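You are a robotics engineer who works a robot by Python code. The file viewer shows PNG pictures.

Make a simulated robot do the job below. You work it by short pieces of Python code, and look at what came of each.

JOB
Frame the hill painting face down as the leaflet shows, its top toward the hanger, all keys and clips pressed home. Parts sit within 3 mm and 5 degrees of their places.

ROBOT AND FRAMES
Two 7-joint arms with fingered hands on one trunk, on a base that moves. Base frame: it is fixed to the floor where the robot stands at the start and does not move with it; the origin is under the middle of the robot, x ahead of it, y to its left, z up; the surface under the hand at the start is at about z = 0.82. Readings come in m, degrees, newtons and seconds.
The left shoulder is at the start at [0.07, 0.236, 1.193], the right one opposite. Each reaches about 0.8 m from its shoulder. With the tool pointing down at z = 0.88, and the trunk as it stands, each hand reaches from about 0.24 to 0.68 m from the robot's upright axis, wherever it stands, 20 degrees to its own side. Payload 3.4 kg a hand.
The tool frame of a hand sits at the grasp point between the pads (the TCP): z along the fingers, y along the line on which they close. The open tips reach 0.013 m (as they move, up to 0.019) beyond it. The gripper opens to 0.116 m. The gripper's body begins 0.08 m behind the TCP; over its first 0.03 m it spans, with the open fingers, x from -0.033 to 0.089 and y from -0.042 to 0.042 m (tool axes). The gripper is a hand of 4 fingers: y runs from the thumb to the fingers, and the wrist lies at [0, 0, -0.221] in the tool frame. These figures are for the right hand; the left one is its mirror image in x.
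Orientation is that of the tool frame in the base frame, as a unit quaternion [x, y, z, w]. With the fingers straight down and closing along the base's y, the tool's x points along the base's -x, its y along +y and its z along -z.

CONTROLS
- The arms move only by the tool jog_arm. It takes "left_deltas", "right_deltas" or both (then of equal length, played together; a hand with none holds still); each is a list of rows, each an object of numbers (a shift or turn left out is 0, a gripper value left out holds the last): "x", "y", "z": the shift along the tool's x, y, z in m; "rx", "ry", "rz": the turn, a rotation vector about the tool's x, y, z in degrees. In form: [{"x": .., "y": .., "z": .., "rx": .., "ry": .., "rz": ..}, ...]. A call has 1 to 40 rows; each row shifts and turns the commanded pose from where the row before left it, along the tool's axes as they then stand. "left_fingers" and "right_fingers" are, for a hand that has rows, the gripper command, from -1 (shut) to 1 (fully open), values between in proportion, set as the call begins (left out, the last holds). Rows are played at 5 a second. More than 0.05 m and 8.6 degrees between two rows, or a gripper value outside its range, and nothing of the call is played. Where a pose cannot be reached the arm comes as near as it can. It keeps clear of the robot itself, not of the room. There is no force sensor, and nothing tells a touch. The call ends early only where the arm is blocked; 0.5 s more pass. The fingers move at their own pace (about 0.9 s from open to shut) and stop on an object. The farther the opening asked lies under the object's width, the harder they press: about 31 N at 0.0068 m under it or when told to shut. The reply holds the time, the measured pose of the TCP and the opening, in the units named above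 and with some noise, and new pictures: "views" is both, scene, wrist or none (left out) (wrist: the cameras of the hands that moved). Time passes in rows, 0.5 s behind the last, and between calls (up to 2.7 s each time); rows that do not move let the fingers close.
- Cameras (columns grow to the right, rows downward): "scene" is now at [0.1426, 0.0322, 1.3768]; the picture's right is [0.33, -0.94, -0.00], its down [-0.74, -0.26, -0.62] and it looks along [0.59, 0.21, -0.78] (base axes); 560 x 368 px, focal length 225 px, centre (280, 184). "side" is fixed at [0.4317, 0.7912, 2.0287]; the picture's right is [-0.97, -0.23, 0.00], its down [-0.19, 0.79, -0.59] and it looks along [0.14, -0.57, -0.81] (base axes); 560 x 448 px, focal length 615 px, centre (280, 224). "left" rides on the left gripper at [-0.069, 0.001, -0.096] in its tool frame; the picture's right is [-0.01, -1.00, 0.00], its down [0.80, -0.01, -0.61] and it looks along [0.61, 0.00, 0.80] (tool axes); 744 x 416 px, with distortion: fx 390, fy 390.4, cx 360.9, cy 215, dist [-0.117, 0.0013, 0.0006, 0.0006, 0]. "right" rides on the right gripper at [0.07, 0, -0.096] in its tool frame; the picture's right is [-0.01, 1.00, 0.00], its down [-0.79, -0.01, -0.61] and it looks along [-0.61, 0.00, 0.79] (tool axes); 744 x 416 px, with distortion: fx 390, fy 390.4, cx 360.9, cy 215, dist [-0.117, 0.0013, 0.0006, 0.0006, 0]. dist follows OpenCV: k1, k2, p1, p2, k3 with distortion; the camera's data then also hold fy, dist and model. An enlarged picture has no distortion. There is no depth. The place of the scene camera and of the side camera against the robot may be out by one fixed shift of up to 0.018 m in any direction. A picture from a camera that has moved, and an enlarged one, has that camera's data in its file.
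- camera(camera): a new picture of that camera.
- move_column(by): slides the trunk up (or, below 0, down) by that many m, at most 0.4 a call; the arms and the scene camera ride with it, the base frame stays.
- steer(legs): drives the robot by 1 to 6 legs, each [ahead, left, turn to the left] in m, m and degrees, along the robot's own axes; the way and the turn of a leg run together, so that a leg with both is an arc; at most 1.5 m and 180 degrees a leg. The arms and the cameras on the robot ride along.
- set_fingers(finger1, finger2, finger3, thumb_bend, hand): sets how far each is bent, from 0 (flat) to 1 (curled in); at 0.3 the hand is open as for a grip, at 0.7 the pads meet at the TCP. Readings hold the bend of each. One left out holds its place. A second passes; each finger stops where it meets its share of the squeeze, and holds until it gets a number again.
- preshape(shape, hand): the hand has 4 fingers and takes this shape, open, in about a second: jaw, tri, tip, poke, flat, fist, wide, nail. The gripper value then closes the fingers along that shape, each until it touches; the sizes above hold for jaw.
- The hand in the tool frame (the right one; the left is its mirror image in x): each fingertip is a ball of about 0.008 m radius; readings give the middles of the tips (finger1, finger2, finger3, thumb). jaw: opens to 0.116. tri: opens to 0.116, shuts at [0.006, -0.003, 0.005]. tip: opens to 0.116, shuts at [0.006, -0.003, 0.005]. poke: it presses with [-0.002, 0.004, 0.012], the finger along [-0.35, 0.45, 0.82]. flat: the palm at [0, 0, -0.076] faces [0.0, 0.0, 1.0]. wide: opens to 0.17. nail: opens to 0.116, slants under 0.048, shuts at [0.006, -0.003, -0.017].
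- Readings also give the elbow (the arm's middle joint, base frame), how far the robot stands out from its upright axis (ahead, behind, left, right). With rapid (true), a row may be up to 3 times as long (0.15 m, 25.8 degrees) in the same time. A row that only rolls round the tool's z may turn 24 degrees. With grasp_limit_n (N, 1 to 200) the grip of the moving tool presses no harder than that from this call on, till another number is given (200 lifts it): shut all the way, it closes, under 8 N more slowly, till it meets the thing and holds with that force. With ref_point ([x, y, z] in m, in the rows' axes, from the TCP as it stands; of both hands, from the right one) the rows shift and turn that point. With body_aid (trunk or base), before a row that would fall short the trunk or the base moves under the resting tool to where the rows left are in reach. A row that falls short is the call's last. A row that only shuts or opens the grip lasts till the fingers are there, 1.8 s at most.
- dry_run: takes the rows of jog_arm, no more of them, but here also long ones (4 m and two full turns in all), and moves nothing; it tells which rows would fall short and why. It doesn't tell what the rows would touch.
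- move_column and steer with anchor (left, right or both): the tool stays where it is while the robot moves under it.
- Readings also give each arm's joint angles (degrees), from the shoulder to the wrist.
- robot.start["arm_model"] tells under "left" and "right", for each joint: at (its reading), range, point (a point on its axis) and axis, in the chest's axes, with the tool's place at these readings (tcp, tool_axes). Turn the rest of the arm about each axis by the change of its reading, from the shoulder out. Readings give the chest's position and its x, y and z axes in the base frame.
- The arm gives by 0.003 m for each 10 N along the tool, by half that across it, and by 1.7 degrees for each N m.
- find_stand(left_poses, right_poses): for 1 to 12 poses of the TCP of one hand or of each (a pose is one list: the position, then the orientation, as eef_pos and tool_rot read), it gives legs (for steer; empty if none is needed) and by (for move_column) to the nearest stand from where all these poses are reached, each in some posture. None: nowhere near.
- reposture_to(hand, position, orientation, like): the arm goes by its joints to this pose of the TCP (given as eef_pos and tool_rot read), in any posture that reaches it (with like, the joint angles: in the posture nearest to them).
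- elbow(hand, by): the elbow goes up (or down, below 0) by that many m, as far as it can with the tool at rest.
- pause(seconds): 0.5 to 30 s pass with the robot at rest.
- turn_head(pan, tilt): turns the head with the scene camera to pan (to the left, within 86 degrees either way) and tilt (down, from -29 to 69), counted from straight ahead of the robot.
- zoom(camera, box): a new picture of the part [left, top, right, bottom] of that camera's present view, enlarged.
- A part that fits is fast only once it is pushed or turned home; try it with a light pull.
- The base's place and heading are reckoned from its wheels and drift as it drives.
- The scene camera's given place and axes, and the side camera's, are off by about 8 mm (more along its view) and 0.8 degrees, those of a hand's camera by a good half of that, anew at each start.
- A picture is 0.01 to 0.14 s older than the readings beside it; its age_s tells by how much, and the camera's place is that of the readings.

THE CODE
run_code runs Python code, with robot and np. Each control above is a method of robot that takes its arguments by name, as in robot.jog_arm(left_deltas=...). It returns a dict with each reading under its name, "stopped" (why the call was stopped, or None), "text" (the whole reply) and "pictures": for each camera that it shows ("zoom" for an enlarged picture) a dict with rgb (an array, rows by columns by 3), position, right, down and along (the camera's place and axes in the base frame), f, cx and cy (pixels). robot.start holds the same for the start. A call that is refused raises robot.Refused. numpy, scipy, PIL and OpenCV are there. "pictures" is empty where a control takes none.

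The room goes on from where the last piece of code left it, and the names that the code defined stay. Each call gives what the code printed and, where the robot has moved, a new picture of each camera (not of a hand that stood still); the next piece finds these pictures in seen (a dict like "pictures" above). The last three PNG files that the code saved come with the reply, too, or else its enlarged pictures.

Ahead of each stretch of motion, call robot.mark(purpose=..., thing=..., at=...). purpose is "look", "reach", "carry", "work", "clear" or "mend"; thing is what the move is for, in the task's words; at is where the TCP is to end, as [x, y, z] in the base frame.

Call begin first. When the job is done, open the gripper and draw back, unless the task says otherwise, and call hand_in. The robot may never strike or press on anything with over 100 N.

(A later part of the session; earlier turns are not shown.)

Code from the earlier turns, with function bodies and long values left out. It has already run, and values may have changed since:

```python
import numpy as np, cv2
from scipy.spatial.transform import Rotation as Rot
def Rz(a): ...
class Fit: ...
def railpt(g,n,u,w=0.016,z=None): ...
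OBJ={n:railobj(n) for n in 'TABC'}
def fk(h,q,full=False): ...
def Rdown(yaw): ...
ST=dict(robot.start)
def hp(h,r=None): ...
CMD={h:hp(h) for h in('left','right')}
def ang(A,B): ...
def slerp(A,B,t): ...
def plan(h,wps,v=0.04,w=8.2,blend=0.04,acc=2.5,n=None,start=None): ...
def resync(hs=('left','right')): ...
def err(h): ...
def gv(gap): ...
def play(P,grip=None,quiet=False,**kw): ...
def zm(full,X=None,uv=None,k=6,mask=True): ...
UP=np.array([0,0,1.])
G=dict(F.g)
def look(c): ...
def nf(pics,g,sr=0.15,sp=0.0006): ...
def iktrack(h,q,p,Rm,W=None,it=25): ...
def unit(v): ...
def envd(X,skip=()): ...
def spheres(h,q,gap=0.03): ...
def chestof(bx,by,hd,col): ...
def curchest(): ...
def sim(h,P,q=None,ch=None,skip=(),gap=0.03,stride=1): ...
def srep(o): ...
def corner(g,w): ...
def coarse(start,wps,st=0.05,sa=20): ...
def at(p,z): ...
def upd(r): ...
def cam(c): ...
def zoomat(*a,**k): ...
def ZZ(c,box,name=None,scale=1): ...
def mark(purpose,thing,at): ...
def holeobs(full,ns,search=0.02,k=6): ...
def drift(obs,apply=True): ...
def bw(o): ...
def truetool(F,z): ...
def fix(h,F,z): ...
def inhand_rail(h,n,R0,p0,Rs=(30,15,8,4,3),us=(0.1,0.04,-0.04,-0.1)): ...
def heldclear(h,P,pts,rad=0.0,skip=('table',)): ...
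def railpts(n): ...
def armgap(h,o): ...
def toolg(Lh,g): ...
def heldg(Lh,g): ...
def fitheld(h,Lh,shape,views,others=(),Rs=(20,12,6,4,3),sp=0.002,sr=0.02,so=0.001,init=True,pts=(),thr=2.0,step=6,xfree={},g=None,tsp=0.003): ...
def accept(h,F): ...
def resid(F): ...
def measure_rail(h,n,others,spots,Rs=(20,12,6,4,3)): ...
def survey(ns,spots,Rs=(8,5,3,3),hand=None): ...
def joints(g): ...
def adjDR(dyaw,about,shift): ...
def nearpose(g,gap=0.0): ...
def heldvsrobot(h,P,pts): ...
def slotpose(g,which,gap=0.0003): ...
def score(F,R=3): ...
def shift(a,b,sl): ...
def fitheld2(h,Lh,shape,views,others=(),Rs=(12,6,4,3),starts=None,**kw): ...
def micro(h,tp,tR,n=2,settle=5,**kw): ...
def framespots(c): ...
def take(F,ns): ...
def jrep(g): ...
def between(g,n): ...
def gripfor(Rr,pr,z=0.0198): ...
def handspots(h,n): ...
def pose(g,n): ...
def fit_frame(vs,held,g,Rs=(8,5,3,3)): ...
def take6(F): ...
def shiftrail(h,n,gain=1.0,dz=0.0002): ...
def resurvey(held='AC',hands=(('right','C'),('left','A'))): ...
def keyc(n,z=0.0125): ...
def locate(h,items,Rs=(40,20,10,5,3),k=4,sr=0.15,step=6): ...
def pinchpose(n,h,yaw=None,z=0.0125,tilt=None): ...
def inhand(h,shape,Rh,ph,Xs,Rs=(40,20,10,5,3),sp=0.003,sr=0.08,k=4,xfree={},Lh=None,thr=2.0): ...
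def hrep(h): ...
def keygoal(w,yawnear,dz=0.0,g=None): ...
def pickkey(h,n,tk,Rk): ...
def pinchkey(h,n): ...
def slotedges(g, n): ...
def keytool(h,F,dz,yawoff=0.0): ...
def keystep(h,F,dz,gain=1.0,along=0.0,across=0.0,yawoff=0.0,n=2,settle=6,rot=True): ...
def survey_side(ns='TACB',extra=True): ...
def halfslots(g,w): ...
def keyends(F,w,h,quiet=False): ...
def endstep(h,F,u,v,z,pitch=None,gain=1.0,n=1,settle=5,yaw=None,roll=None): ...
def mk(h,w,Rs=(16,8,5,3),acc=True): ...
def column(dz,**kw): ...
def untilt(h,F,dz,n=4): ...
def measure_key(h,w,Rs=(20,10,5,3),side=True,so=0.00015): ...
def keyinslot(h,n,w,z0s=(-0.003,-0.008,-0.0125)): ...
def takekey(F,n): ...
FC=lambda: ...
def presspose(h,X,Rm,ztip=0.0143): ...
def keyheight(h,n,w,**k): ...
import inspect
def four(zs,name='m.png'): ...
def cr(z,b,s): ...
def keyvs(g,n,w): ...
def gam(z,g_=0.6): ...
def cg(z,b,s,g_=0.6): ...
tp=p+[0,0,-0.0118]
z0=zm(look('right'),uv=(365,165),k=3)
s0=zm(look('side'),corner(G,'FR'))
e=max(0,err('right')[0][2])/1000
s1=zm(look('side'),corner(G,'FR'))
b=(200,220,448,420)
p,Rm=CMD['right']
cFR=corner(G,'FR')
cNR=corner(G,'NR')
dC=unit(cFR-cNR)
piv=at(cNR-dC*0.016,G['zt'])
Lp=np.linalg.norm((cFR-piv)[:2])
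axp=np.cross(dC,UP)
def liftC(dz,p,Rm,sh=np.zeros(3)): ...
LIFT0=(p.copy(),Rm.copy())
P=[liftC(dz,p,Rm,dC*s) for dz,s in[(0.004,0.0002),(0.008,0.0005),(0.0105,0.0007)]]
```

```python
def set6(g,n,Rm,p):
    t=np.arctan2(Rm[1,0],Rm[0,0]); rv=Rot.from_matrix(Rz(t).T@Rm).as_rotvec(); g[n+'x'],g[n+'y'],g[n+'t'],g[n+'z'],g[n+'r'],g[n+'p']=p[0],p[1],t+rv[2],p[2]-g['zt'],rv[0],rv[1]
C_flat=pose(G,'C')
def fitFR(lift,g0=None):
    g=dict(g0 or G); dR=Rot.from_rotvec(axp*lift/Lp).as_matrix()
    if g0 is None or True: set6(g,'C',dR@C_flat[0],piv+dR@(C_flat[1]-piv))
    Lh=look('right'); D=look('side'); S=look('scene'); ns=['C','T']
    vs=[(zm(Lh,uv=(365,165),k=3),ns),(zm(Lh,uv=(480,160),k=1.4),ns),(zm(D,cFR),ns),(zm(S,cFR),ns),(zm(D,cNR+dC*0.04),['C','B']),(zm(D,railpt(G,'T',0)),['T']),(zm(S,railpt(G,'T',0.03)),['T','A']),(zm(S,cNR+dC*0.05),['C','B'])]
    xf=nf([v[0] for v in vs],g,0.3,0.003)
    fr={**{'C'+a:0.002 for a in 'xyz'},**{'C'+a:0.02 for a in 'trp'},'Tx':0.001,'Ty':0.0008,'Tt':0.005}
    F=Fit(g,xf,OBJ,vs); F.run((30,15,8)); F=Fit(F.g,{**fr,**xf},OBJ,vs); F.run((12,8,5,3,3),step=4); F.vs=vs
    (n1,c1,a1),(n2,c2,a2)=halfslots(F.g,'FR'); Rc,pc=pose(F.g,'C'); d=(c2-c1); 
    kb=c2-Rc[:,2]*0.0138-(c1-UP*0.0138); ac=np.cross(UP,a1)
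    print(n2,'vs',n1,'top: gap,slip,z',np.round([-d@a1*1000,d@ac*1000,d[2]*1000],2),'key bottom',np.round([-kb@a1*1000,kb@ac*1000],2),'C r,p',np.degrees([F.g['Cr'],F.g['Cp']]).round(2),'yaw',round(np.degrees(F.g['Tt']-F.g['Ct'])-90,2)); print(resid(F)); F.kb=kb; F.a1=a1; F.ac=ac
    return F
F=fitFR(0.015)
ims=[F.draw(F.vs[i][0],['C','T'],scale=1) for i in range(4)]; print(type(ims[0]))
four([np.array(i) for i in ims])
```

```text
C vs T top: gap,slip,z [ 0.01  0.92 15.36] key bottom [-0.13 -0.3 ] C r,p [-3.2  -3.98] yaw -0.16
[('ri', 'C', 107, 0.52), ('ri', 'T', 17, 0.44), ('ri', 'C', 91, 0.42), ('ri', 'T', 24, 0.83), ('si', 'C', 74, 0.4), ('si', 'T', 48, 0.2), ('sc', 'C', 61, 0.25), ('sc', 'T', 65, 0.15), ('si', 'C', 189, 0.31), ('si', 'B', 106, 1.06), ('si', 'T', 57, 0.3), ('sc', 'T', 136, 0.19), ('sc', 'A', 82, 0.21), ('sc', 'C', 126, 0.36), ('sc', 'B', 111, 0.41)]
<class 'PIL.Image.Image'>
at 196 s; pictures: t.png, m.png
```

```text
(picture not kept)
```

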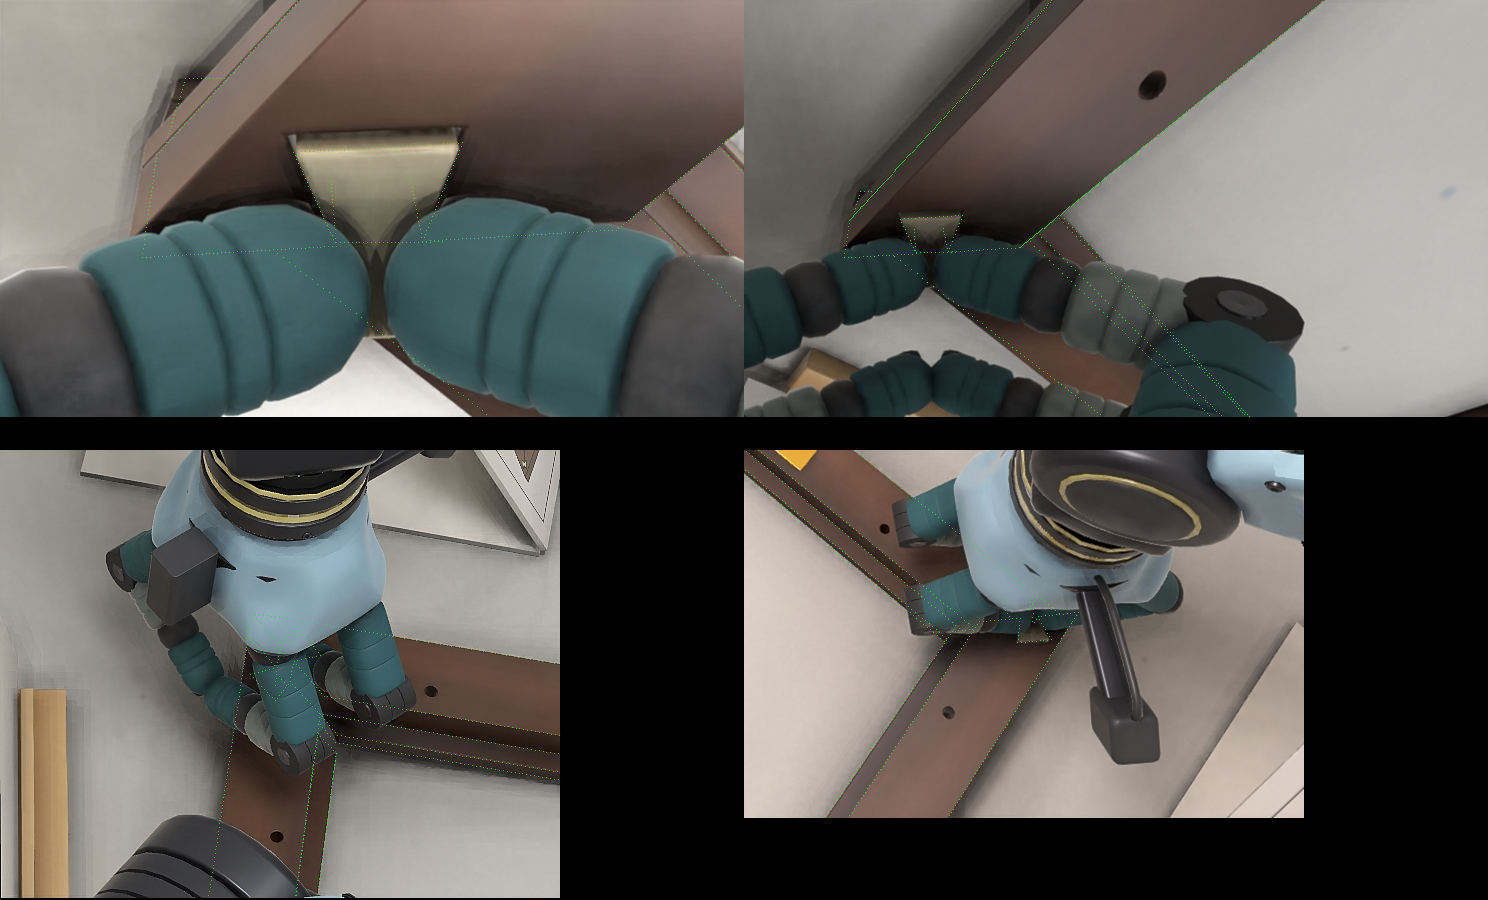

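```python
p,Rm=LIFT0
P=[liftC(dz,p,Rm,dC*s) for dz,s in[(0.008,0.0006),(0.005,0.0005),(0.002,0.0005),(0.0,0.0005)]]
play({'right':P+[P[-1]]*4})
def fitFR(lift,shifts=(-0.002,-0.001,0,0.001),roll=0.):
    Lh=look('right'); D=look('side'); S=look('scene'); ns=['C','T']
    vs=[(zm(Lh,uv=(365,165),k=3),ns),(zm(Lh,uv=(480,160),k=1.4),ns),(zm(D,cFR),ns),(zm(S,cFR),ns),(zm(D,cNR+dC*0.04),['C','B']),(zm(D,railpt(G,'T',0)),['T']),(zm(S,railpt(G,'T',0.03)),['T','A']),(zm(S,cNR+dC*0.05),['C','B'])]
    best=None
    for sh in shifts:
        g=dict(G); dR=Rot.from_rotvec(axp*lift/Lp).as_matrix(); set6(g,'C',dR@C_flat[0],piv+dR@(C_flat[1]-piv)+dC*sh)
        xf=nf([v[0] for v in vs],g,0.3,0.003)
        fr={**{'C'+a:0.002 for a in 'xyz'},**{'C'+a:0.02 for a in 'trp'},'Tx':0.001,'Ty':0.0008,'Tt':0.005}
        F=Fit(g,xf,OBJ,vs); F.run((30,15,8)); F=Fit(F.g,{**fr,**xf},OBJ,vs); F.run((12,8,5,3,3),step=4); F.vs=vs; F.sc=score(F)
        (n1,c1,a1),(n2,c2,a2)=halfslots(F.g,'FR'); Rc,pc=pose(F.g,'C'); d=(c2-c1); kb=c2-Rc[:,2]*0.0138-(c1-UP*0.0138); ac=np.cross(UP,a1)
        print(sh,round(F.sc,1),'top: gap,slip,z',np.round([-d@a1*1000,d@ac*1000,d[2]*1000],2),'key bottom',np.round([-kb@a1*1000,kb@ac*1000],2),'C r,p',np.degrees([F.g['Cr'],F.g['Cp']]).round(2),'yaw',round(np.degrees(F.g['Tt']-F.g['Ct'])-90,2)); F.kb=kb; F.a1=a1; F.ac=ac; F.d=d
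        if best is None or F.sc>best.sc: best=F
    F=best; four([np.array(F.draw(F.vs[0][0],['C','T'],scale=1)),gam(F.vs[0][0]),np.array(F.draw(F.vs[2][0],['C','T'],scale=1)),np.array(F.draw(F.vs[3][0],['C','T'],scale=1))]); return F
F=fitFR(0.005)
```

```text
right t 198.5 p [ 0.5449 -0.0156  0.837 ] err mm [ 1.3 -1.3 -1. ] deg [0.06 0.15 0.1 ] gap 0.0003 q [73.5, 22.7, -121.6, 93.9, 68.3, -54.6, -30.5] elb [ 0.599 -0.255  1.242] chest [ 0.1761 -0.1113  1.3325]
-0.002 914.6 top: gap,slip,z [0.4  0.38 4.71] key bottom [0.32 0.  ] C r,p [-0.88 -1.33] yaw -0.01
-0.001 985.1 top: gap,slip,z [-1.07  1.38  5.58] key bottom [-1.06  0.85] C r,p [-1.6  -1.52] yaw -0.0
0 968.7 top: gap,slip,z [-1.05  1.42  5.36] key bottom [-1.11  0.99] C r,p [-1.1  -1.44] yaw 0.02
0.001 970.6 top: gap,slip,z [ 0.22 -0.21  5.17] key bottom [ 0.2  -0.68] C r,p [-1.32 -1.44] yaw -0.04
at 198 s; pictures: scene, right, side, t.png, m.png
```

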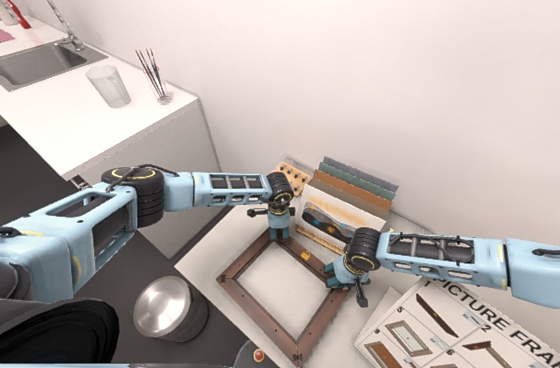

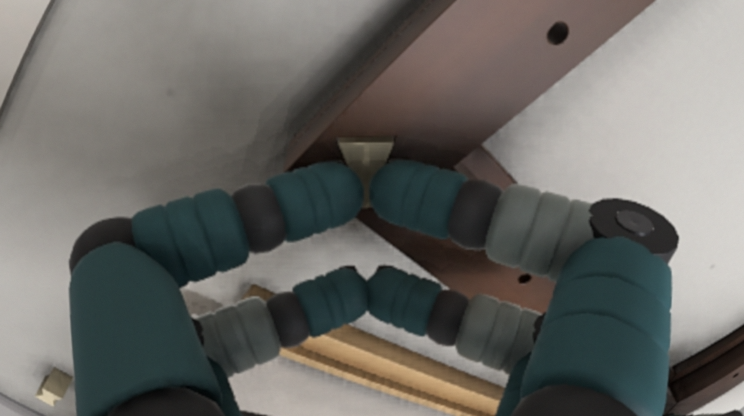

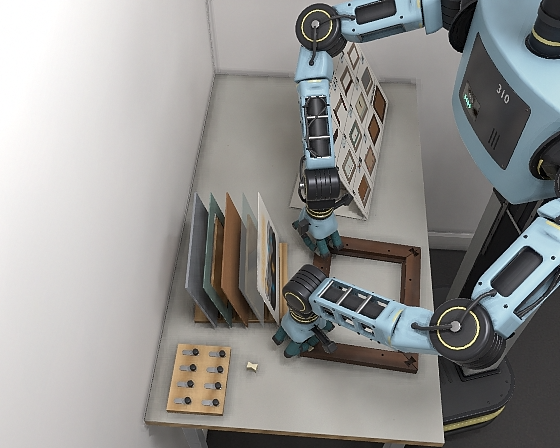

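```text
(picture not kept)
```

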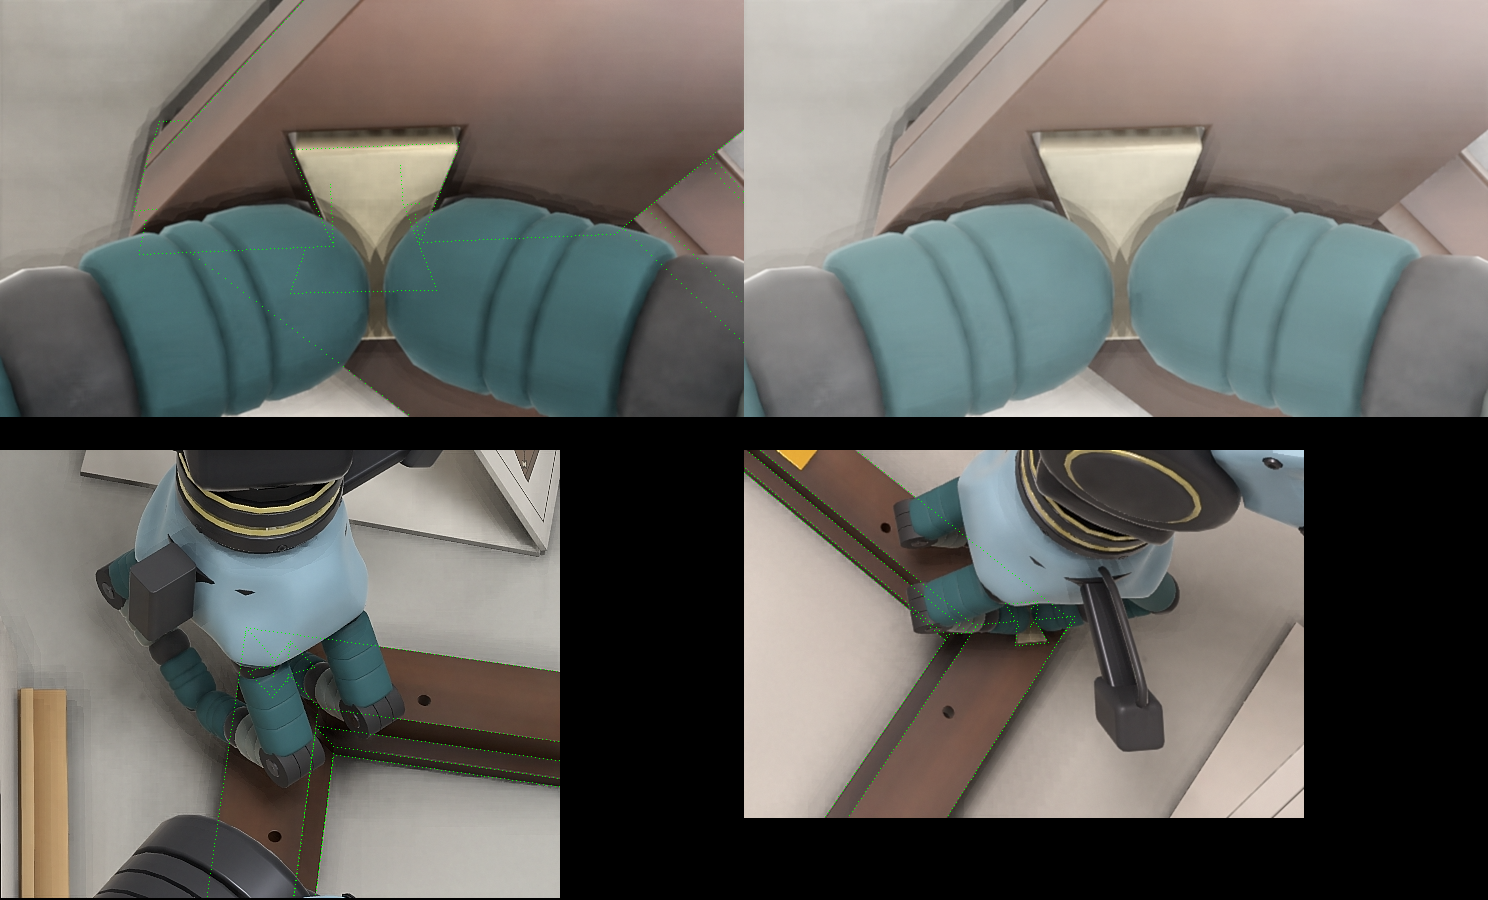

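```python
p,Rm=LIFT0
P=[liftC(dz,p,Rm,dC*s) for dz,s in[(-0.002,0.0006),(-0.003,0.0007),(-0.0038,0.0008)]]
play({'right':P+[P[-1]]*4})
Lh=look('right')
four([gam(zm(Lh,uv=(305,160),k=6)),gam(zm(Lh,uv=(470,160),k=6)),cg(zm(look('side'),cFR),(260,230,446,342),4),cg(zm(look('scene'),cFR),(140,130,326,242),4)])
```

```text
right t 200.5 p [ 0.5466 -0.0171  0.8318] err mm [ 2.5 -2.9 -2.2] deg [ 0.05 -0.1  -0.  ] gap 0.0001 q [72.8, 22.6, -121.4, 92.5, 69.3, -54.0, -32.1] elb [ 0.595 -0.257  1.242] chest [ 0.176  -0.1113  1.3325]
at 200 s; pictures: scene, right, side, t.png, m.png
```

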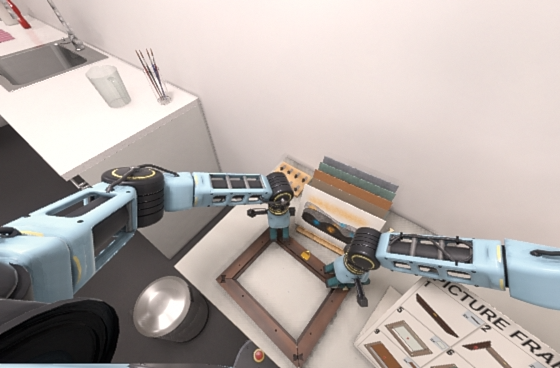

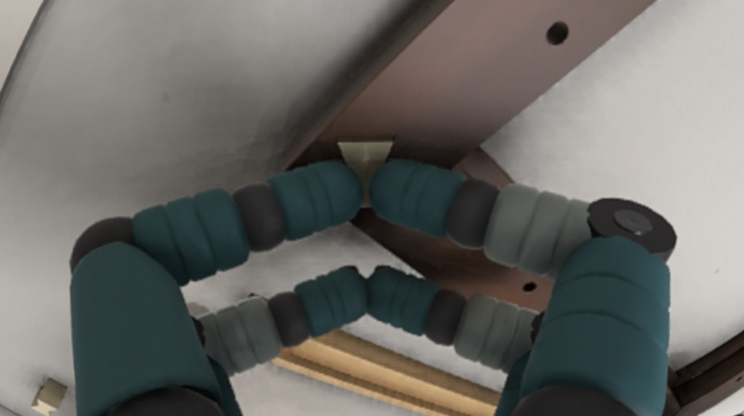

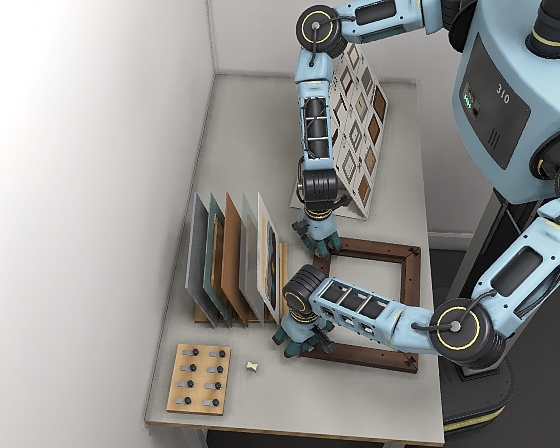

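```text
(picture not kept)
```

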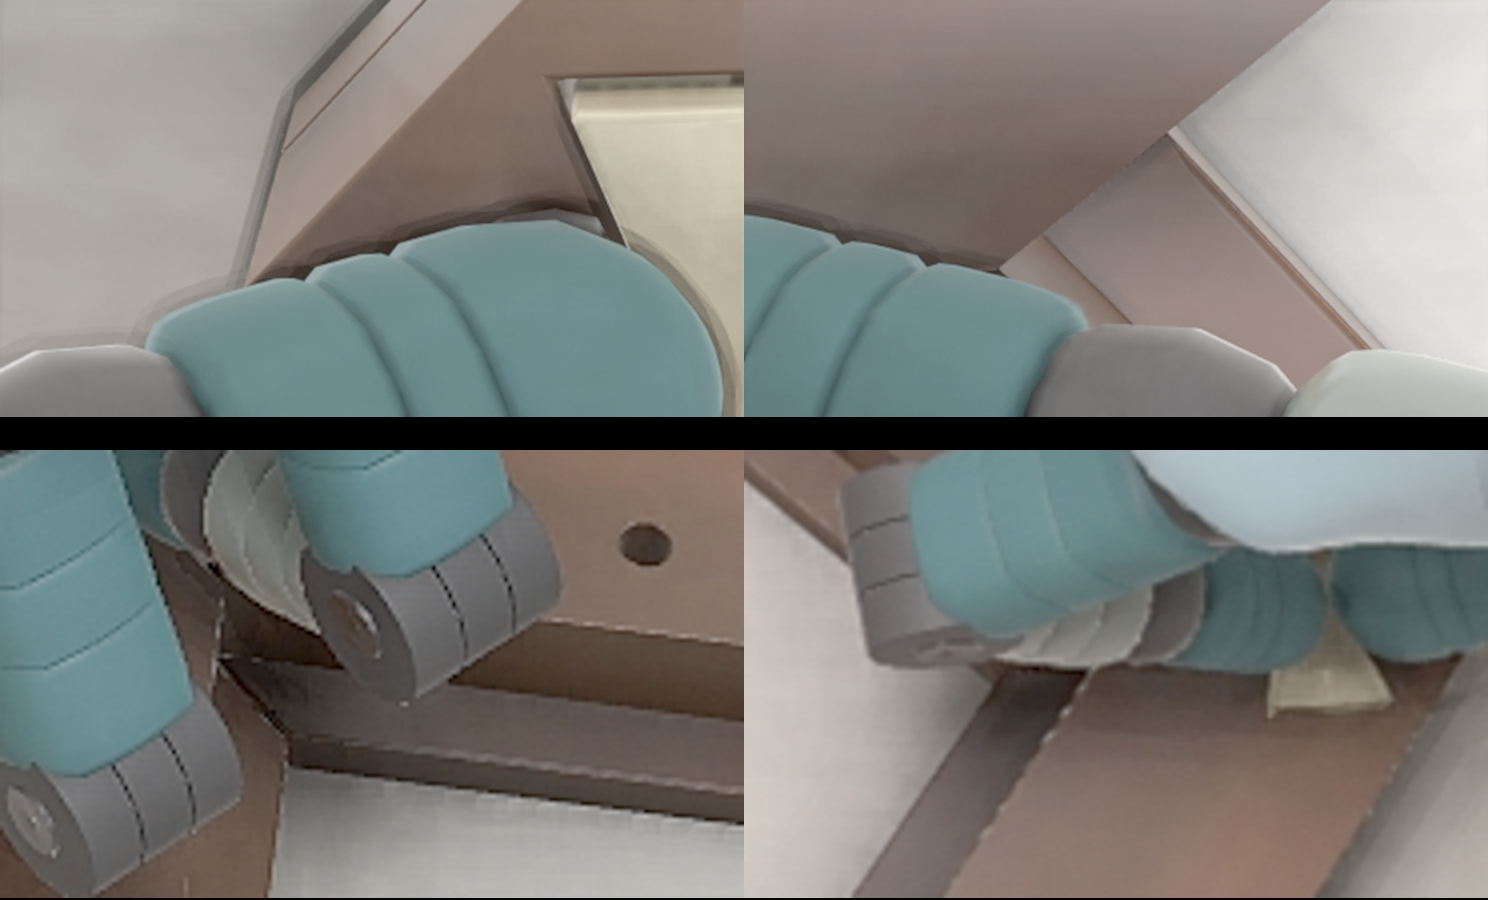

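```python
p,Rm=CMD['right']; a1=F.a1; ac=F.ac
P=[(p+ac*v+a1*u,Rm) for v,u in[(0.0005,0.0001),(0.0009,0.0002),(0.0,0.0003),(-0.0005,0.0004),(-0.0009,0.0005),(-0.0003,0.0006),(0,0.0007)]]
play({'right':P+[P[-1]]*2})
Lh=look('right'); A0=[gam(zm(Lh,uv=(470,160),k=6)),cg(zm(look('side'),cFR),(260,230,446,342),4)]
p,Rm=CMD['right']; micro('right',p+[0,0,-0.002],Rm,1,4); print(err('right'))
Lh=look('right')
four(A0+[gam(zm(Lh,uv=(470,160),k=6)),cg(zm(look('side'),cFR),(260,230,446,342),4)])
```

```text
right t 202.9 p [ 0.5469 -0.0164  0.8321] err mm [ 2.3 -2.7 -1.9] deg [ 0.05 -0.1  -0.  ] gap 0.0001 q [72.8, 22.7, -121.3, 92.4, 69.4, -54.1, -32.2] elb [ 0.595 -0.257  1.242] chest [ 0.1761 -0.1114  1.3325]
step [ 0.  0. -2.] 0.0
(array([ 3.5048, -2.4952, -1.2967]), array([ 0.1028, -0.1987,  0.1511]))
at 204 s; pictures: scene, side, t.png, m.png
```

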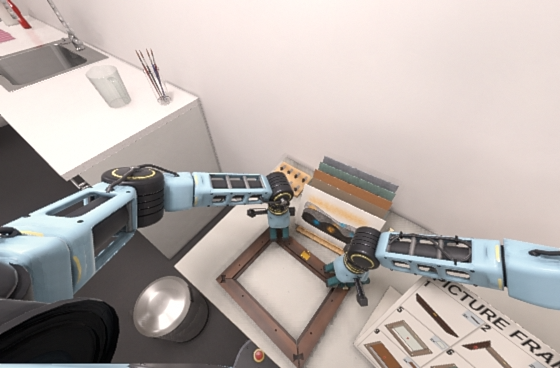

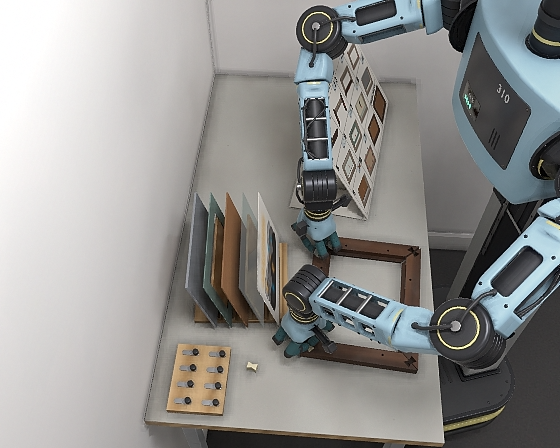

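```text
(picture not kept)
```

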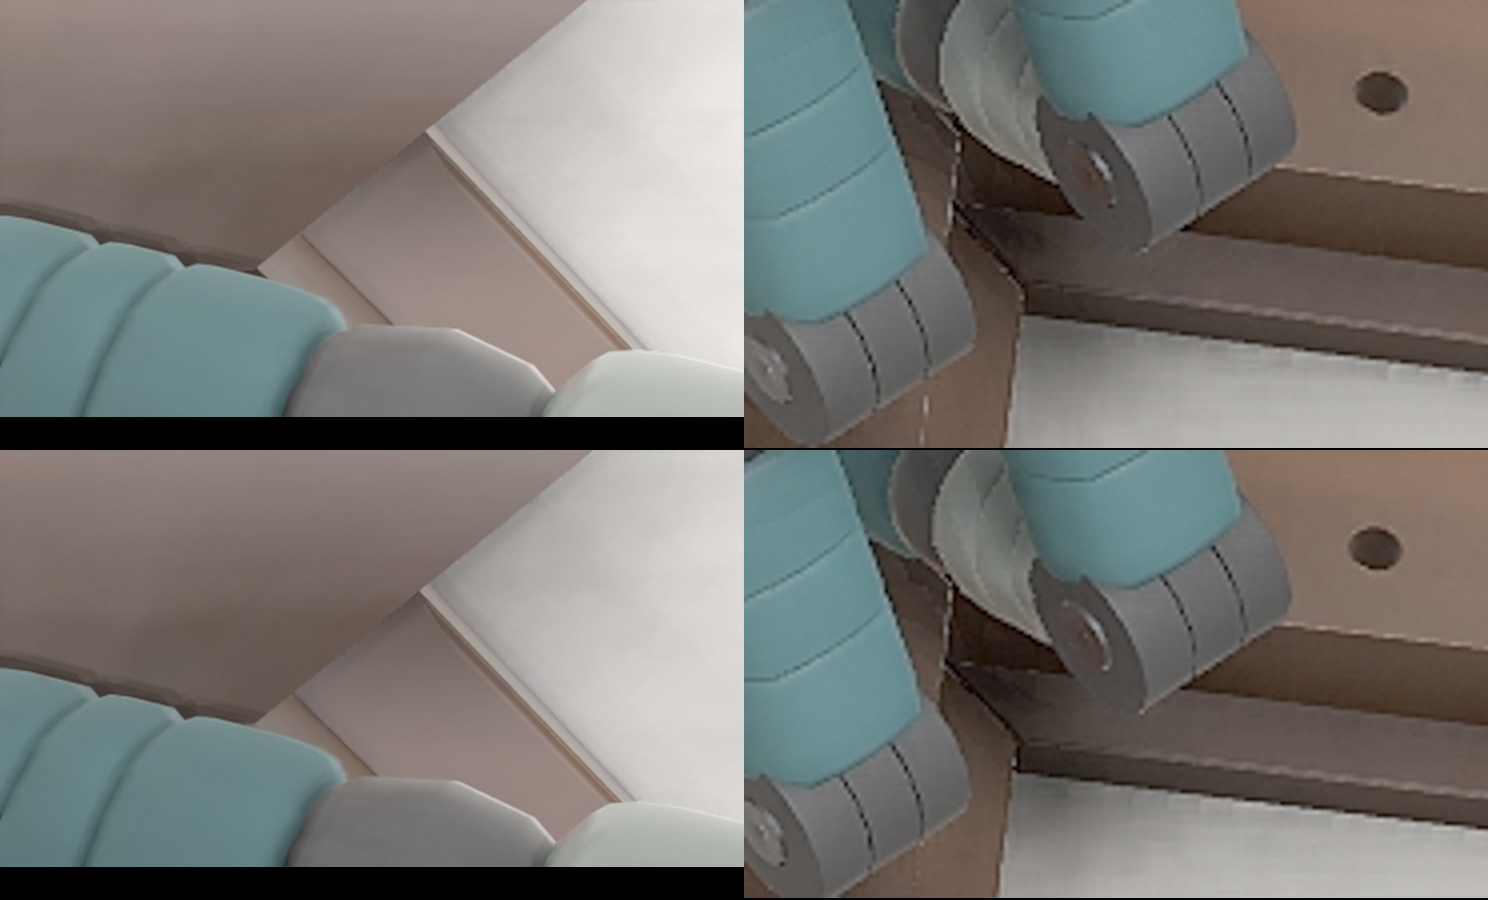

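```python
bx,by,hd=ST['robot x, y, heading']; print(chestof(bx,by,hd,0.14),curchest())
def tiltR(axis_deg,a): return Rot.from_rotvec(np.radians(a)*np.array([np.cos(np.radians(axis_deg)),np.sin(np.radians(axis_deg)),0])).as_matrix()
res=[]
for h,n,opts in(('left','K2',[(176.5,0,0),(176.5,-3.5,-8),(176.5,86.5,-15),(86.5,0,0),(86.5,-3.5,10),(266.5,0,0),(266.5,-3.5,-10),(266.5,-3.5,-20)]),('right','K3',[(-90,0,20),(-90,0,12),(-90,0,28),(90,0,0),(0,0,10),(0,0,15)])):
  for yaw,ta,tl in opts:
    t,Rt=pinchpose(n,h,yaw,tilt=tiltR(ta,tl))
    for col in(0.14,0.07,0.0):
        ch=chestof(bx,by,hd,col); p,Rm=hp(h); st=(p+[0,0,col-0.14+0.0],Rm)
        P=coarse(st,[(at(p,0.90),Rm),(t+[0,0,0.05],Rt),(t,Rt)],st=0.04,sa=15)
        o=sim(h,P,ch=ch,gap=0.035); o2=sim(h,P[-2:],q=o['Q'][-3],ch=ch,gap=0.035)
        print(n,yaw,ta,tl,col,srep(o2)[0],o['Q'][-1].round(0))
```

```text
, array([[ 0.8918, -0.4524,  0.0021],
       [ 0.4524,  0.8918,  0.0011],
       [-0.0024, -0.    ,  1.    ]]))
K2 176.5 0 0 0.14 {'e': 0.014, 'lim': 0.0, 'sP': 0.026, 'sGl': 0.017, 'sBk': 0.014, 'sM': 0.035, 'sFi': 0.062, 'table': 0.041} [  61.   -6.  -78.    2. -107.   62.   68.]
K2 176.5 0 0 0.07 {'e': 0.0, 'lim': 36.133, 'sP': 0.031, 'sGl': 0.024, 'sBk': 0.013, 'sM': 0.029, 'sFi': 0.056, 'table': 0.04} [  64.   13.  -79.   40. -110.   74.   86.]
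K2 176.5 0 0 0.0 {'e': 0.0, 'lim': 29.468, 'sP': 0.031, 'sGl': 0.024, 'sBk': 0.013, 'sM': 0.029, 'sFi': 0.056, 'table': 0.04} [  70.   20.  -78.   54. -108.   83.   92.]
K2 176.5 -3.5 -8 0.14 {'e': 0.03, 'lim': 0.0, 'sP': 0.027, 'sGl': 0.016, 'sBk': 0.024, 'sM': 0.05, 'sFi': 0.077, 'table': 0.036} [  60.    3.  -77.   14. -101.   67.   68.]
K2 176.5 -3.5 -8 0.07 {'e': 0.0, 'lim': 23.615, 'sP': 0.036, 'sGl': 0.028, 'sBk': 0.019, 'sM': 0.033, 'sFi': 0.058, 'table': 0.032} [  65.    9.  -76.   26. -102.   75.   74.]
K2 176.5 -3.5 -8 0.0 {'e': 0.0, 'lim': 29.28, 'sP': 0.036, 'sGl': 0.028, 'sBk': 0.019, 'sM': 0.033, 'sFi': 0.058, 'table': 0.032} [  69.   19.  -75.   46. -101.   83.   84.]
K2 176.5 86.5 -15 0.14 {'e': 0.0, 'lim': 44.91, 'sP': 0.03, 'sGl': 0.02, 'sBk': 0.019, 'sM': 0.042, 'sFi': 0.063, 'table': 0.039} [  54.   22.  -77.   51. -116.   53.   90.]
K2 176.5 86.5 -15 0.07 {'e': 0.0, 'lim': 48.357, 'sP': 0.03, 'sGl': 0.02, 'sBk': 0.019, 'sM': 0.042, 'sFi': 0.063, 'table': 0.039} [  58.   30.  -77.   67. -116.   62.   97.]
K2 176.5 86.5 -15 0.0 {'e': 0.0, 'lim': 42.121, 'sP': 0.03, 'sGl': 0.02, 'sBk': 0.019, 'sM': 0.042, 'sFi': 0.063, 'table': 0.039} [  64.   34.  -75.   76. -113.   70.  100.]
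K2 86.5 0 0 0.14 {'e': 0.0, 'lim': 30.852, 'sP': 0.013, 'sGl': 0.021, 'sBk': 0.025, 'sM': 0.026, 'sFi': 0.045, 'table': 0.04} [  60.    9.  -88.   33. -105.   64.   -4.]
K2 86.5 0 0 0.07 {'e': 0.0, 'lim': 39.284, 'sP': 0.013, 'sGl': 0.021, 'sBk': 0.025, 'sM': 0.026, 'sFi': 0.045, 'table': 0.04} [  66.   20.  -87.   54. -106.   73.    5.]
K2 86.5 0 0 0.0 {'e': 0.0, 'lim': 31.016, 'sP': 0.013, 'sGl': 0.021, 'sBk': 0.025, 'sM': 0.026, 'sFi': 0.045, 'table': 0.04} [  71.   26.  -84.   65. -105.   81.    9.]
K2 86.5 -3.5 10 0.14 {'e': 0.0, 'lim': 32.654, 'sP': -0.005, 'sGl': 0.008, 'sBk': 0.019, 'sM': 0.021, 'sFi': 0.042, 'table': 0.033} [  61.   10.  -94.   40. -114.   64.    9.]
K2 86.5 -3.5 10 0.07 {'e': 0.0, 'lim': 38.585, 'sP': -0.005, 'sGl': 0.008, 'sBk': 0.019, 'sM': 0.021, 'sFi': 0.042, 'table': 0.033} [  67.   19.  -92.   59. -115.   73.   16.]
K2 86.5 -3.5 10 0.0 {'e': 0.0, 'lim': 30.17, 'sP': -0.005, 'sGl': 0.008, 'sBk': 0.019, 'sM': 0.021, 'sFi': 0.041, 'table': 0.033} [  72.   24.  -89.   70. -113.   82.   18.]
K2 266.5 0 0 0.14 {'e': 0.005, 'lim': 4.026, 'sP': 0.008, 'sGl': 0.02, 'sBk': 0.046, 'sM': 0.06, 'sFi': 0.068, 'table': 0.04} [  57.    4.  -65.   18. -121.   66.  163.]
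K2 266.5 0 0 0.07 {'e': 0.0, 'lim': 1.326, 'sP': 0.009, 'sGl': 0.018, 'sBk': 0.042, 'sM': 0.06, 'sFi': 0.067, 'table': 0.04} [  51.   12.  -43.   46. -141.   85.  169.]
K2 266.5 0 0 0.0 {'e': 0.0, 'lim': 0.726, 'sP': 0.009, 'sGl': 0.018, 'sBk': 0.042, 'sM': 0.06, 'sFi': 0.067, 'table': 0.04} [  50.   14.  -35.   58. -145.   98.  170.]
K2 266.5 -3.5 -10 0.14 {'e': 0.027, 'lim': 7.213, 'sP': 0.026, 'sGl': 0.041, 'sBk': 0.06, 'sM': 0.065, 'sFi': 0.079, 'table': 0.037} [  60.    3.  -69.    9. -105.   68.  151.]
K2 266.5 -3.5 -10 0.07 {'e': 0.0, 'lim': 5.909, 'sP': 0.031, 'sGl': 0.035, 'sBk': 0.051, 'sM': 0.066, 'sFi': 0.072, 'table': 0.033} [  63.   13.  -69.   29. -105.   77.  162.]
K2 266.5 -3.5 -10 0.0 {'e': 0.0, 'lim': 1.701, 'sP': 0.031, 'sGl': 0.035, 'sBk': 0.051, 'sM': 0.066, 'sFi': 0.072, 'table': 0.033} [  59.   19.  -50.   48. -121.   92.  168.]
K2 266.5 -3.5 -20 0.14 {'e': 0.051, 'lim': 6.35, 'sP': 0.045, 'sGl': 0.061, 'sBk': 0.061, 'sM': 0.073, 'table': 0.038} [ 59.   6. -68.   8. -96.  74. 145.]
K2 266.5 -3.5 -20 0.07 {'e': 0.017, 'lim': 4.95, 'sP': 0.049, 'sGl': 0.055, 'sBk': 0.068, 'sM': 0.07, 'table': 0.028} [ 64.  11. -68.  19. -96.  80. 152.]
K2 266.5 -3.5 -20 0.0 {'e': 0.0, 'lim': 9.929, 'sP': 0.054, 'sGl': 0.055, 'sBk': 0.066, 'sM': 0.073, 'sFi': 0.077, 'table': 0.025} [ 69.  16. -68.  29. -94.  87. 158.]
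K3 -90 0 20 0.14 {'e': 0.0, 'lim': 44.862, 'leaf': 0.05, 'leafback': 0.078, 'sP': 0.071, 'sGl': 0.05, 'sBk': 0.028, 'sM': 0.016, 'sFi': 0.022, 'wall': 0.023, 'table': 0.025} [  62.   32. -101.   51.  106.  -42.   36.]
K3 -90 0 20 0.07 {'e': 0.0, 'lim': 41.4, 'leaf': 0.044, 'leafback': 0.074, 'sP': 0.071, 'sGl': 0.05, 'sBk': 0.028, 'sM': 0.016, 'sFi': 0.022, 'wall': 0.023, 'table': 0.025} [  73.   41. -105.   67.  103.  -45.   47.]
K3 -90 0 20 0.0 {'e': 0.0, 'lim': 39.165, 'leaf': 0.022, 'leafback': 0.056, 'sP': 0.071, 'sGl': 0.05, 'sBk': 0.028, 'sM': 0.016, 'sFi': 0.022, 'wall': 0.023, 'table': 0.025} [  83.   46. -108.   78.  103.  -50.   52.]
K3 -90 0 12 0.14 {'e': 0.0, 'lim': 43.727, 'leaf': 0.055, 'sP': 0.068, 'sGl': 0.046, 'sBk': 0.021, 'sM': -0.002, 'sFi': 0.005, 'wall': 0.022, 'table': 0.031} [  64.   28. -102.   49.   98.  -48.   44.]
K3 -90 0 12 0.07 {'e': 0.0, 'lim': 40.563, 'leaf': 0.05, 'sP': 0.068, 'sGl': 0.046, 'sBk': 0.021, 'sM': -0.002, 'sFi': 0.005, 'wall': 0.022, 'table': 0.031} [  75.   37. -106.   65.   97.  -52.   53.]
K3 -90 0 12 0.0 {'e': 0.0, 'lim': 38.26, 'leaf': 0.029, 'leafback': 0.063, 'sP': 0.068, 'sGl': 0.046, 'sBk': 0.021, 'sM': -0.002, 'sFi': 0.005, 'wall': 0.022, 'table': 0.031} [  85.   42. -109.   75.   99.  -57.   58.]
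K3 -90 0 28 0.14 {'e': 0.0, 'lim': 46.717, 'leaf': 0.04, 'leafback': 0.067, 'sP': 0.073, 'sGl': 0.054, 'sBk': 0.042, 'sM': 0.035, 'sFi': 0.04, 'wall': 0.024, 'table': 0.018} [ 58.  35. -98.  50. 117. -38.  23.]
K3 -90 0 28 0.07 {'e': 0.0, 'lim': 42.782, 'leaf': 0.034, 'leafback': 0.064, 'sP': 0.073, 'sGl': 0.054, 'sBk': 0.042, 'sM': 0.035, 'sFi': 0.04, 'wall': 0.024, 'table': 0.018} [  69.   44. -104.   68.  112.  -39.   36.]
K3 -90 0 28 0.0 {'e': 0.0, 'lim': 40.45, 'leaf': 0.013, 'leafback': 0.046, 'sP': 0.073, 'sGl': 0.054, 'sBk': 0.042, 'sM': 0.035, 'sFi': 0.04, 'wall': 0.024, 'table': 0.018} [  80.   50. -107.   79.  110.  -43.   44.]
K3 90 0 0 0.14 {'e': 0.0, 'lim': 11.788, 'leaf': 0.038, 'sP': 0.063, 'sGl': 0.033, 'sBk': 0.0, 'sM': -0.013, 'sFi': -0.011, 'wall': 0.015, 'table': 0.04} [  64.    2. -107.   14.  101.  -60. -140.]
K3 90 0 0 0.07 {'e': 0.0, 'lim': 37.03, 'leaf': 0.049, 'sP': 0.061, 'sGl': 0.033, 'sBk': 0.0, 'sM': -0.013, 'sFi': -0.011, 'wall': 0.015, 'table': 0.04} [  76.   19. -110.   48.   97.  -63. -123.]
K3 90 0 0 0.0 {'e': 0.0, 'lim': 39.146, 'leaf': 0.025, 'leafback': 0.059, 'sP': 0.06, 'sGl': 0.033, 'sBk': 0.0, 'sM': -0.013, 'sFi': -0.011, 'wall': 0.015, 'table': 0.04} [  84.   25. -108.   60.   96.  -70. -118.]
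K3 0 0 10 0.14 {'e': 0.0, 'lim': 29.036, 'leaf': 0.056, 'sP': 0.046, 'sGl': 0.037, 'sBk': 0.038, 'sM': 0.016, 'sFi': -0.005, 'wall': 0.012, 'table': 0.03} [  64.   17. -102.   31.  103.  -52.  -53.]
K3 0 0 10 0.07 {'e': 0.0, 'lim': 41.219, 'leaf': 0.051, 'sP': 0.046, 'sGl': 0.037, 'sBk': 0.038, 'sM': 0.016, 'sFi': -0.005, 'wall': 0.012, 'table': 0.03} [  75.   29. -106.   54.  100.  -56.  -40.]
K3 0 0 10 0.0 {'e': 0.0, 'lim': 41.17, 'leaf': 0.023, 'leafback': 0.057, 'sP': 0.046, 'sGl': 0.037, 'sBk': 0.038, 'sM': 0.016, 'sFi': -0.005, 'wall': 0.012, 'table': 0.03} [  83.   35. -106.   65.  100.  -62.  -35.]
K3 0 0 15 0.14 {'e': 0.0, 'lim': 34.104, 'leaf': 0.056, 'sP': 0.054, 'sGl': 0.047, 'sBk': 0.049, 'sM': 0.016, 'sFi': -0.001, 'wall': 0.014, 'table': 0.025} [  63.   22. -101.   36.  106.  -49.  -55.]
K3 0 0 15 0.07 {'e': 0.0, 'lim': 42.581, 'leaf': 0.048, 'leafback': 0.08, 'sP': 0.054, 'sGl': 0.047, 'sBk': 0.049, 'sM': 0.016, 'sFi': -0.001, 'wall': 0.014, 'table': 0.025} [  74.   32. -104.   57.  102.  -52.  -43.]
K3 0 0 15 0.0 {'e': 0.0, 'lim': 42.465, 'leaf': 0.02, 'leafback': 0.054, 'sP': 0.054, 'sGl': 0.047, 'sBk': 0.049, 'sM': 0.016, 'sFi': -0.001, 'wall': 0.014, 'table': 0.025} [  82.   38. -105.   68.  101.  -58.  -37.]
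at 204 s; pictures: none, as the robot has not moved
```

```python
import time
def Rt_(yaw,ta,tl): return tiltR(ta,tl)@Rdown(yaw)
tL,RL_=pinchpose('K2','left',176.5,z=0.013,tilt=tiltR(86.5,-10))
tR,RR_=pinchpose('K3','right',-90,z=0.013,tilt=tiltR(0,22))
resync()
pL,RmL=CMD['left']; pR,RmR=CMD['right']
def ev(h,wps,start,gap=0.035,**k):
    P=coarse(start,wps,st=0.025,sa=12); o=sim(h,P,gap=gap,**k); L=sum(np.linalg.norm(a[0]-b[0]) for a,b in zip([start]+wps,wps)); return o,L
t0=time.time()
stL=(at(pL,0.875),RmL)
for wps in ([(np.array([0.585,0.295,0.885]),slerp(RmL,RL_,0.7)),(tL+[0,0,0.035],RL_),(tL,RL_)],):
    o,L=ev('left',wps,stL); print('L',srep(o),round(L,3),time.time()-t0)
stR=(at(pR,0.875),RmR)
for wps in ([(np.array([0.55,-0.02,0.94]),Rt_(-10,0,0)),(np.array([0.58,-0.04,0.965]),Rt_(-70,0,0)),(np.array([0.64,-0.062,0.965]),Rt_(-90,0,0)),(np.array([0.72,-0.075,0.94]),Rt_(-90,0,12)),(tR+[0,-0.008,0.04],RR_),(tR,RR_)],
            [(np.array([0.55,-0.02,0.96]),Rt_(0,0,0)),(np.array([0.62,-0.04,1.02]),Rt_(-50,0,0)),(np.array([0.72,-0.065,0.99]),Rt_(-90,0,12)),(tR+[0,-0.008,0.05],RR_),(tR,RR_)],):
    o,L=ev('right',wps,stR); print('R',srep(o),round(L,3),time.time()-t0)
```

```text
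L ({'e': 0.0, 'lim': 36.249, 'sP': 0.019, 'sGl': 0.019, 'sBk': 0.016, 'sM': 0.038, 'sFi': 0.062, 'table': 0.04}, [57.0, 14.0, -77.0, 38.0, -112.0, 57.0, 84.0]) 0.175 0.05271005630493164
R ({'e': 0.0, 'lim': 28.778, 'leaf': 0.02, 'leafback': 0.065, 'sP': 0.008, 'sGl': 0.032, 'sBk': 0.032, 'sM': 0.021, 'sFi': 0.027, 'wall': 0.024, 'table': 0.023}, [58.0, 31.0, -91.0, 48.0, 102.0, -44.0, 32.0]) 0.393 0.21604228019714355
R ({'e': 0.0, 'lim': 29.032, 'leaf': 0.023, 'leafback': 0.067, 'sP': 0.004, 'sGl': 0.021, 'sBk': 0.034, 'sM': 0.021, 'sFi': 0.027, 'wall': 0.024, 'table': 0.023}, [59.0, 31.0, -94.0, 48.0, 105.0, -44.0, 32.0]) 0.464 0.38489866256713867
at 204 s; pictures: none, as the robot has not moved
```

```python
from scipy.optimize import minimize
def handS(h,gap):
    q=np.array(ST[h+'_joint angles'],float); S=spheres(h,q,gap); c,C=curchest(); X=S[:,:3]@C.T+c; p,Rm=hp(h); return np.c_[(X-p)@Rm,S[:,3]]
np.set_printoptions(linewidth=200,suppress=True)
print(handS('right',0.035).round(3))
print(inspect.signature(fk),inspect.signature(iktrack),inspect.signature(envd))
```

```text
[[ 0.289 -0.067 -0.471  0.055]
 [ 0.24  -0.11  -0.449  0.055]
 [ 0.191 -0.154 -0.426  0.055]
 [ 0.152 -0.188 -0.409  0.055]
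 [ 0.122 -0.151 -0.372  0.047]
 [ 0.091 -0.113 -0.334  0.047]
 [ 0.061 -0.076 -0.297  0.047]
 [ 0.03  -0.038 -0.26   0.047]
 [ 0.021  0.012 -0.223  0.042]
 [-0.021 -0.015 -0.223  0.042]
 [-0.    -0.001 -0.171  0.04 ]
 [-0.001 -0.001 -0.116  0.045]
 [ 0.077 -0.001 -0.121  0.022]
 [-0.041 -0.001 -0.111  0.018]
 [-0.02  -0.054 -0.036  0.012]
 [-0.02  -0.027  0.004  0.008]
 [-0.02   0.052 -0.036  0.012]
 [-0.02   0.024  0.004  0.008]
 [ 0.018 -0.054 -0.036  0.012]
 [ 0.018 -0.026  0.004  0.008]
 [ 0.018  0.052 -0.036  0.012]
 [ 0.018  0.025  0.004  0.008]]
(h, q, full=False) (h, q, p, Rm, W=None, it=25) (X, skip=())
at 204 s; pictures: none, as the robot has not moved
```

```python
HS={h:handS(h,0.035)[8:]*1 for h in('left','right')}
for h in HS: HS[h][:,:3]+=[0.001,0.001,0]
def pathclear(h,P,extra=None,skip=('table',)):
    S=HS[h] if extra is None else np.r_[HS[h],extra]; X=np.concatenate([S[:,:3]@Rm.T+p for p,Rm in P]); r=np.tile(S[:,3],len(P))
    D=envd(X,skip); return np.min([d-r for k,d in D.items() if k not in skip],0).reshape(len(P),-1)
def interp(wps,n=6):
    out=[]
    for a,b in zip(wps,wps[1:]):
        rv=Rot.from_matrix(a[1].T@b[1]).as_rotvec(); ts=np.linspace(0,1,n+1)[1:]; Rs=Rot.from_rotvec(ts[:,None]*rv).as_matrix()
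        out+=[(a[0]+(b[0]-a[0])*t,a[1]@Rr) for t,Rr in zip(ts,Rs)]
    return out
def optpath(h,a,vias,b,margin=0.025,extra=None,zmin=0.875,it=40,skip=('table',),wr=0.08):
    def mk_(x): return [(v[0]+x[6*i:6*i+3]*0.05,Rot.from_rotvec(x[6*i+3:6*i+6]*0.4).as_matrix()@v[1]) for i,v in enumerate(vias)]
    def f(x):
        W=[a]+mk_(x)+[b]; P=interp(W); c=pathclear(h,P,extra,skip)
        L=sum(np.sum((u[0]-v[0])**2)+(wr*np.radians(ang(u[1],v[1])))**2 for u,v in zip(W,W[1:]))*len(W)
        return L+300*np.sum(np.clip(margin-c,0,None)**2)+300*sum(max(0,zmin-p[2])**2 for p,_ in P)
    r=minimize(f,np.zeros(6*len(vias)),method='L-BFGS-B',options=dict(maxiter=it,eps=1e-4)); W=mk_(r.x)
    print('min clear',pathclear(h,interp([a]+W+[b]),extra,skip).min().round(4),'cost',round(r.fun,3)); return W
def wdesc(W): 
    for p,Rm in W: print('  ',p.round(3),'z',Rm[:,2].round(2),'yaw',round(np.degrees(np.arctan2(-Rm[1,0],-Rm[0,0]))))
t0=time.time()
aR=(tR+[0,-0.008,0.04],RR_)
V1=optpath('right',stR,[(np.array([0.55,-0.02,0.94]),Rt_(-10,0,0)),(np.array([0.58,-0.04,0.965]),Rt_(-70,0,0)),(np.array([0.64,-0.062,0.965]),Rt_(-90,0,0)),(np.array([0.72,-0.075,0.94]),Rt_(-90,0,12))],aR,margin=0.028); wdesc(V1)
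o,L=ev('right',V1+[aR,(tR,RR_)],stR); print(srep(o),L,time.time()-t0)
```

```text
min clear 0.0249 cost 0.254
   [ 0.558 -0.034  0.895] z [ 0.08 -0.32 -0.94] yaw -16
   [ 0.569 -0.07   0.917] z [-0.17 -0.28 -0.95] yaw -85
   [ 0.634 -0.079  0.926] z [-0.15  0.09 -0.98] yaw -97
   [ 0.708 -0.075  0.901] z [-0.08  0.33 -0.94] yaw -95
({'e': 0.0, 'lim': 27.923, 'leaf': 0.026, 'leafback': 0.065, 'sP': 0.026, 'sGl': 0.03, 'sBk': 0.03, 'sM': 0.021, 'sFi': 0.027, 'wall': 0.024, 'table': 0.023}, [57.0, 31.0, -90.0, 48.0, 101.0, -45.0, 32.0]) 0.3398505816781624 6.60556697845459
at 204 s; pictures: none, as the robot has not moved
```

```python
pL,RmL=CMD['left']; pR,RmR=CMD['right']
mark('clear','key',at(pR,0.872))
play({'left':[CMD['left']],'right':[CMD['right']]},{'left':gv(0.016),'right':gv(0.016)},quiet=True,grasp_limit_n=30)
PL=plan('left',[(at(pL,0.872),RmL)],n=3); PR=plan('right',[(at(pR,0.872),RmR)],n=3)
play({'left':PL,'right':PR},quiet=True)
for h in('left','right'): upd(robot.preshape(shape='jaw',hand=h))
for n in 'TACB':
    for a in 'zrp': G[n+a]=0.
aL=(tL+[0,0,0.035],RL_)
WL=[(np.array([0.578,0.292,0.882]),slerp(RmL,RL_,0.7)),aL]; WR=V1+[aR]
mark('reach','key',tR)
PR=plan('right',WR,v=0.035,blend=0.03); PL=plan('left',WL,n=len(PR),blend=0.03)
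print(len(PR),srep(sim('right',PR,gap=0.036)),srep(sim('left',PL,gap=0.03)))
print(pathclear('right',PR).min(1).round(3))
```

```text
27 ({'e': 0.0, 'lim': 26.415, 'leaf': 0.026, 'leafback': 0.076, 'sP': 0.026, 'sGl': 0.031, 'sBk': 0.031, 'sM': 0.03, 'sFi': 0.04, 'wall': 0.025, 'table': 0.063}, [62.0, 39.0, -93.0, 60.0, 100.0, -46.0, 40.0]) ({'e': 0.0, 'lim': 43.192, 'sP': 0.017, 'sGl': 0.017, 'sBk': 0.02, 'sM': 0.045, 'sFi': 0.069, 'table': 0.074}, [59.0, 20.0, -77.0, 50.0, -113.0, 62.0, 90.0])
[0.037 0.045 0.055 0.056 0.05  0.045 0.042 0.041 0.042 0.042 0.037 0.033 0.03  0.028 0.027 0.027 0.028 0.026 0.025 0.028 0.028 0.028 0.032 0.033 0.031 0.03  0.025]
at 209 s; pictures: scene, right, left, side
```

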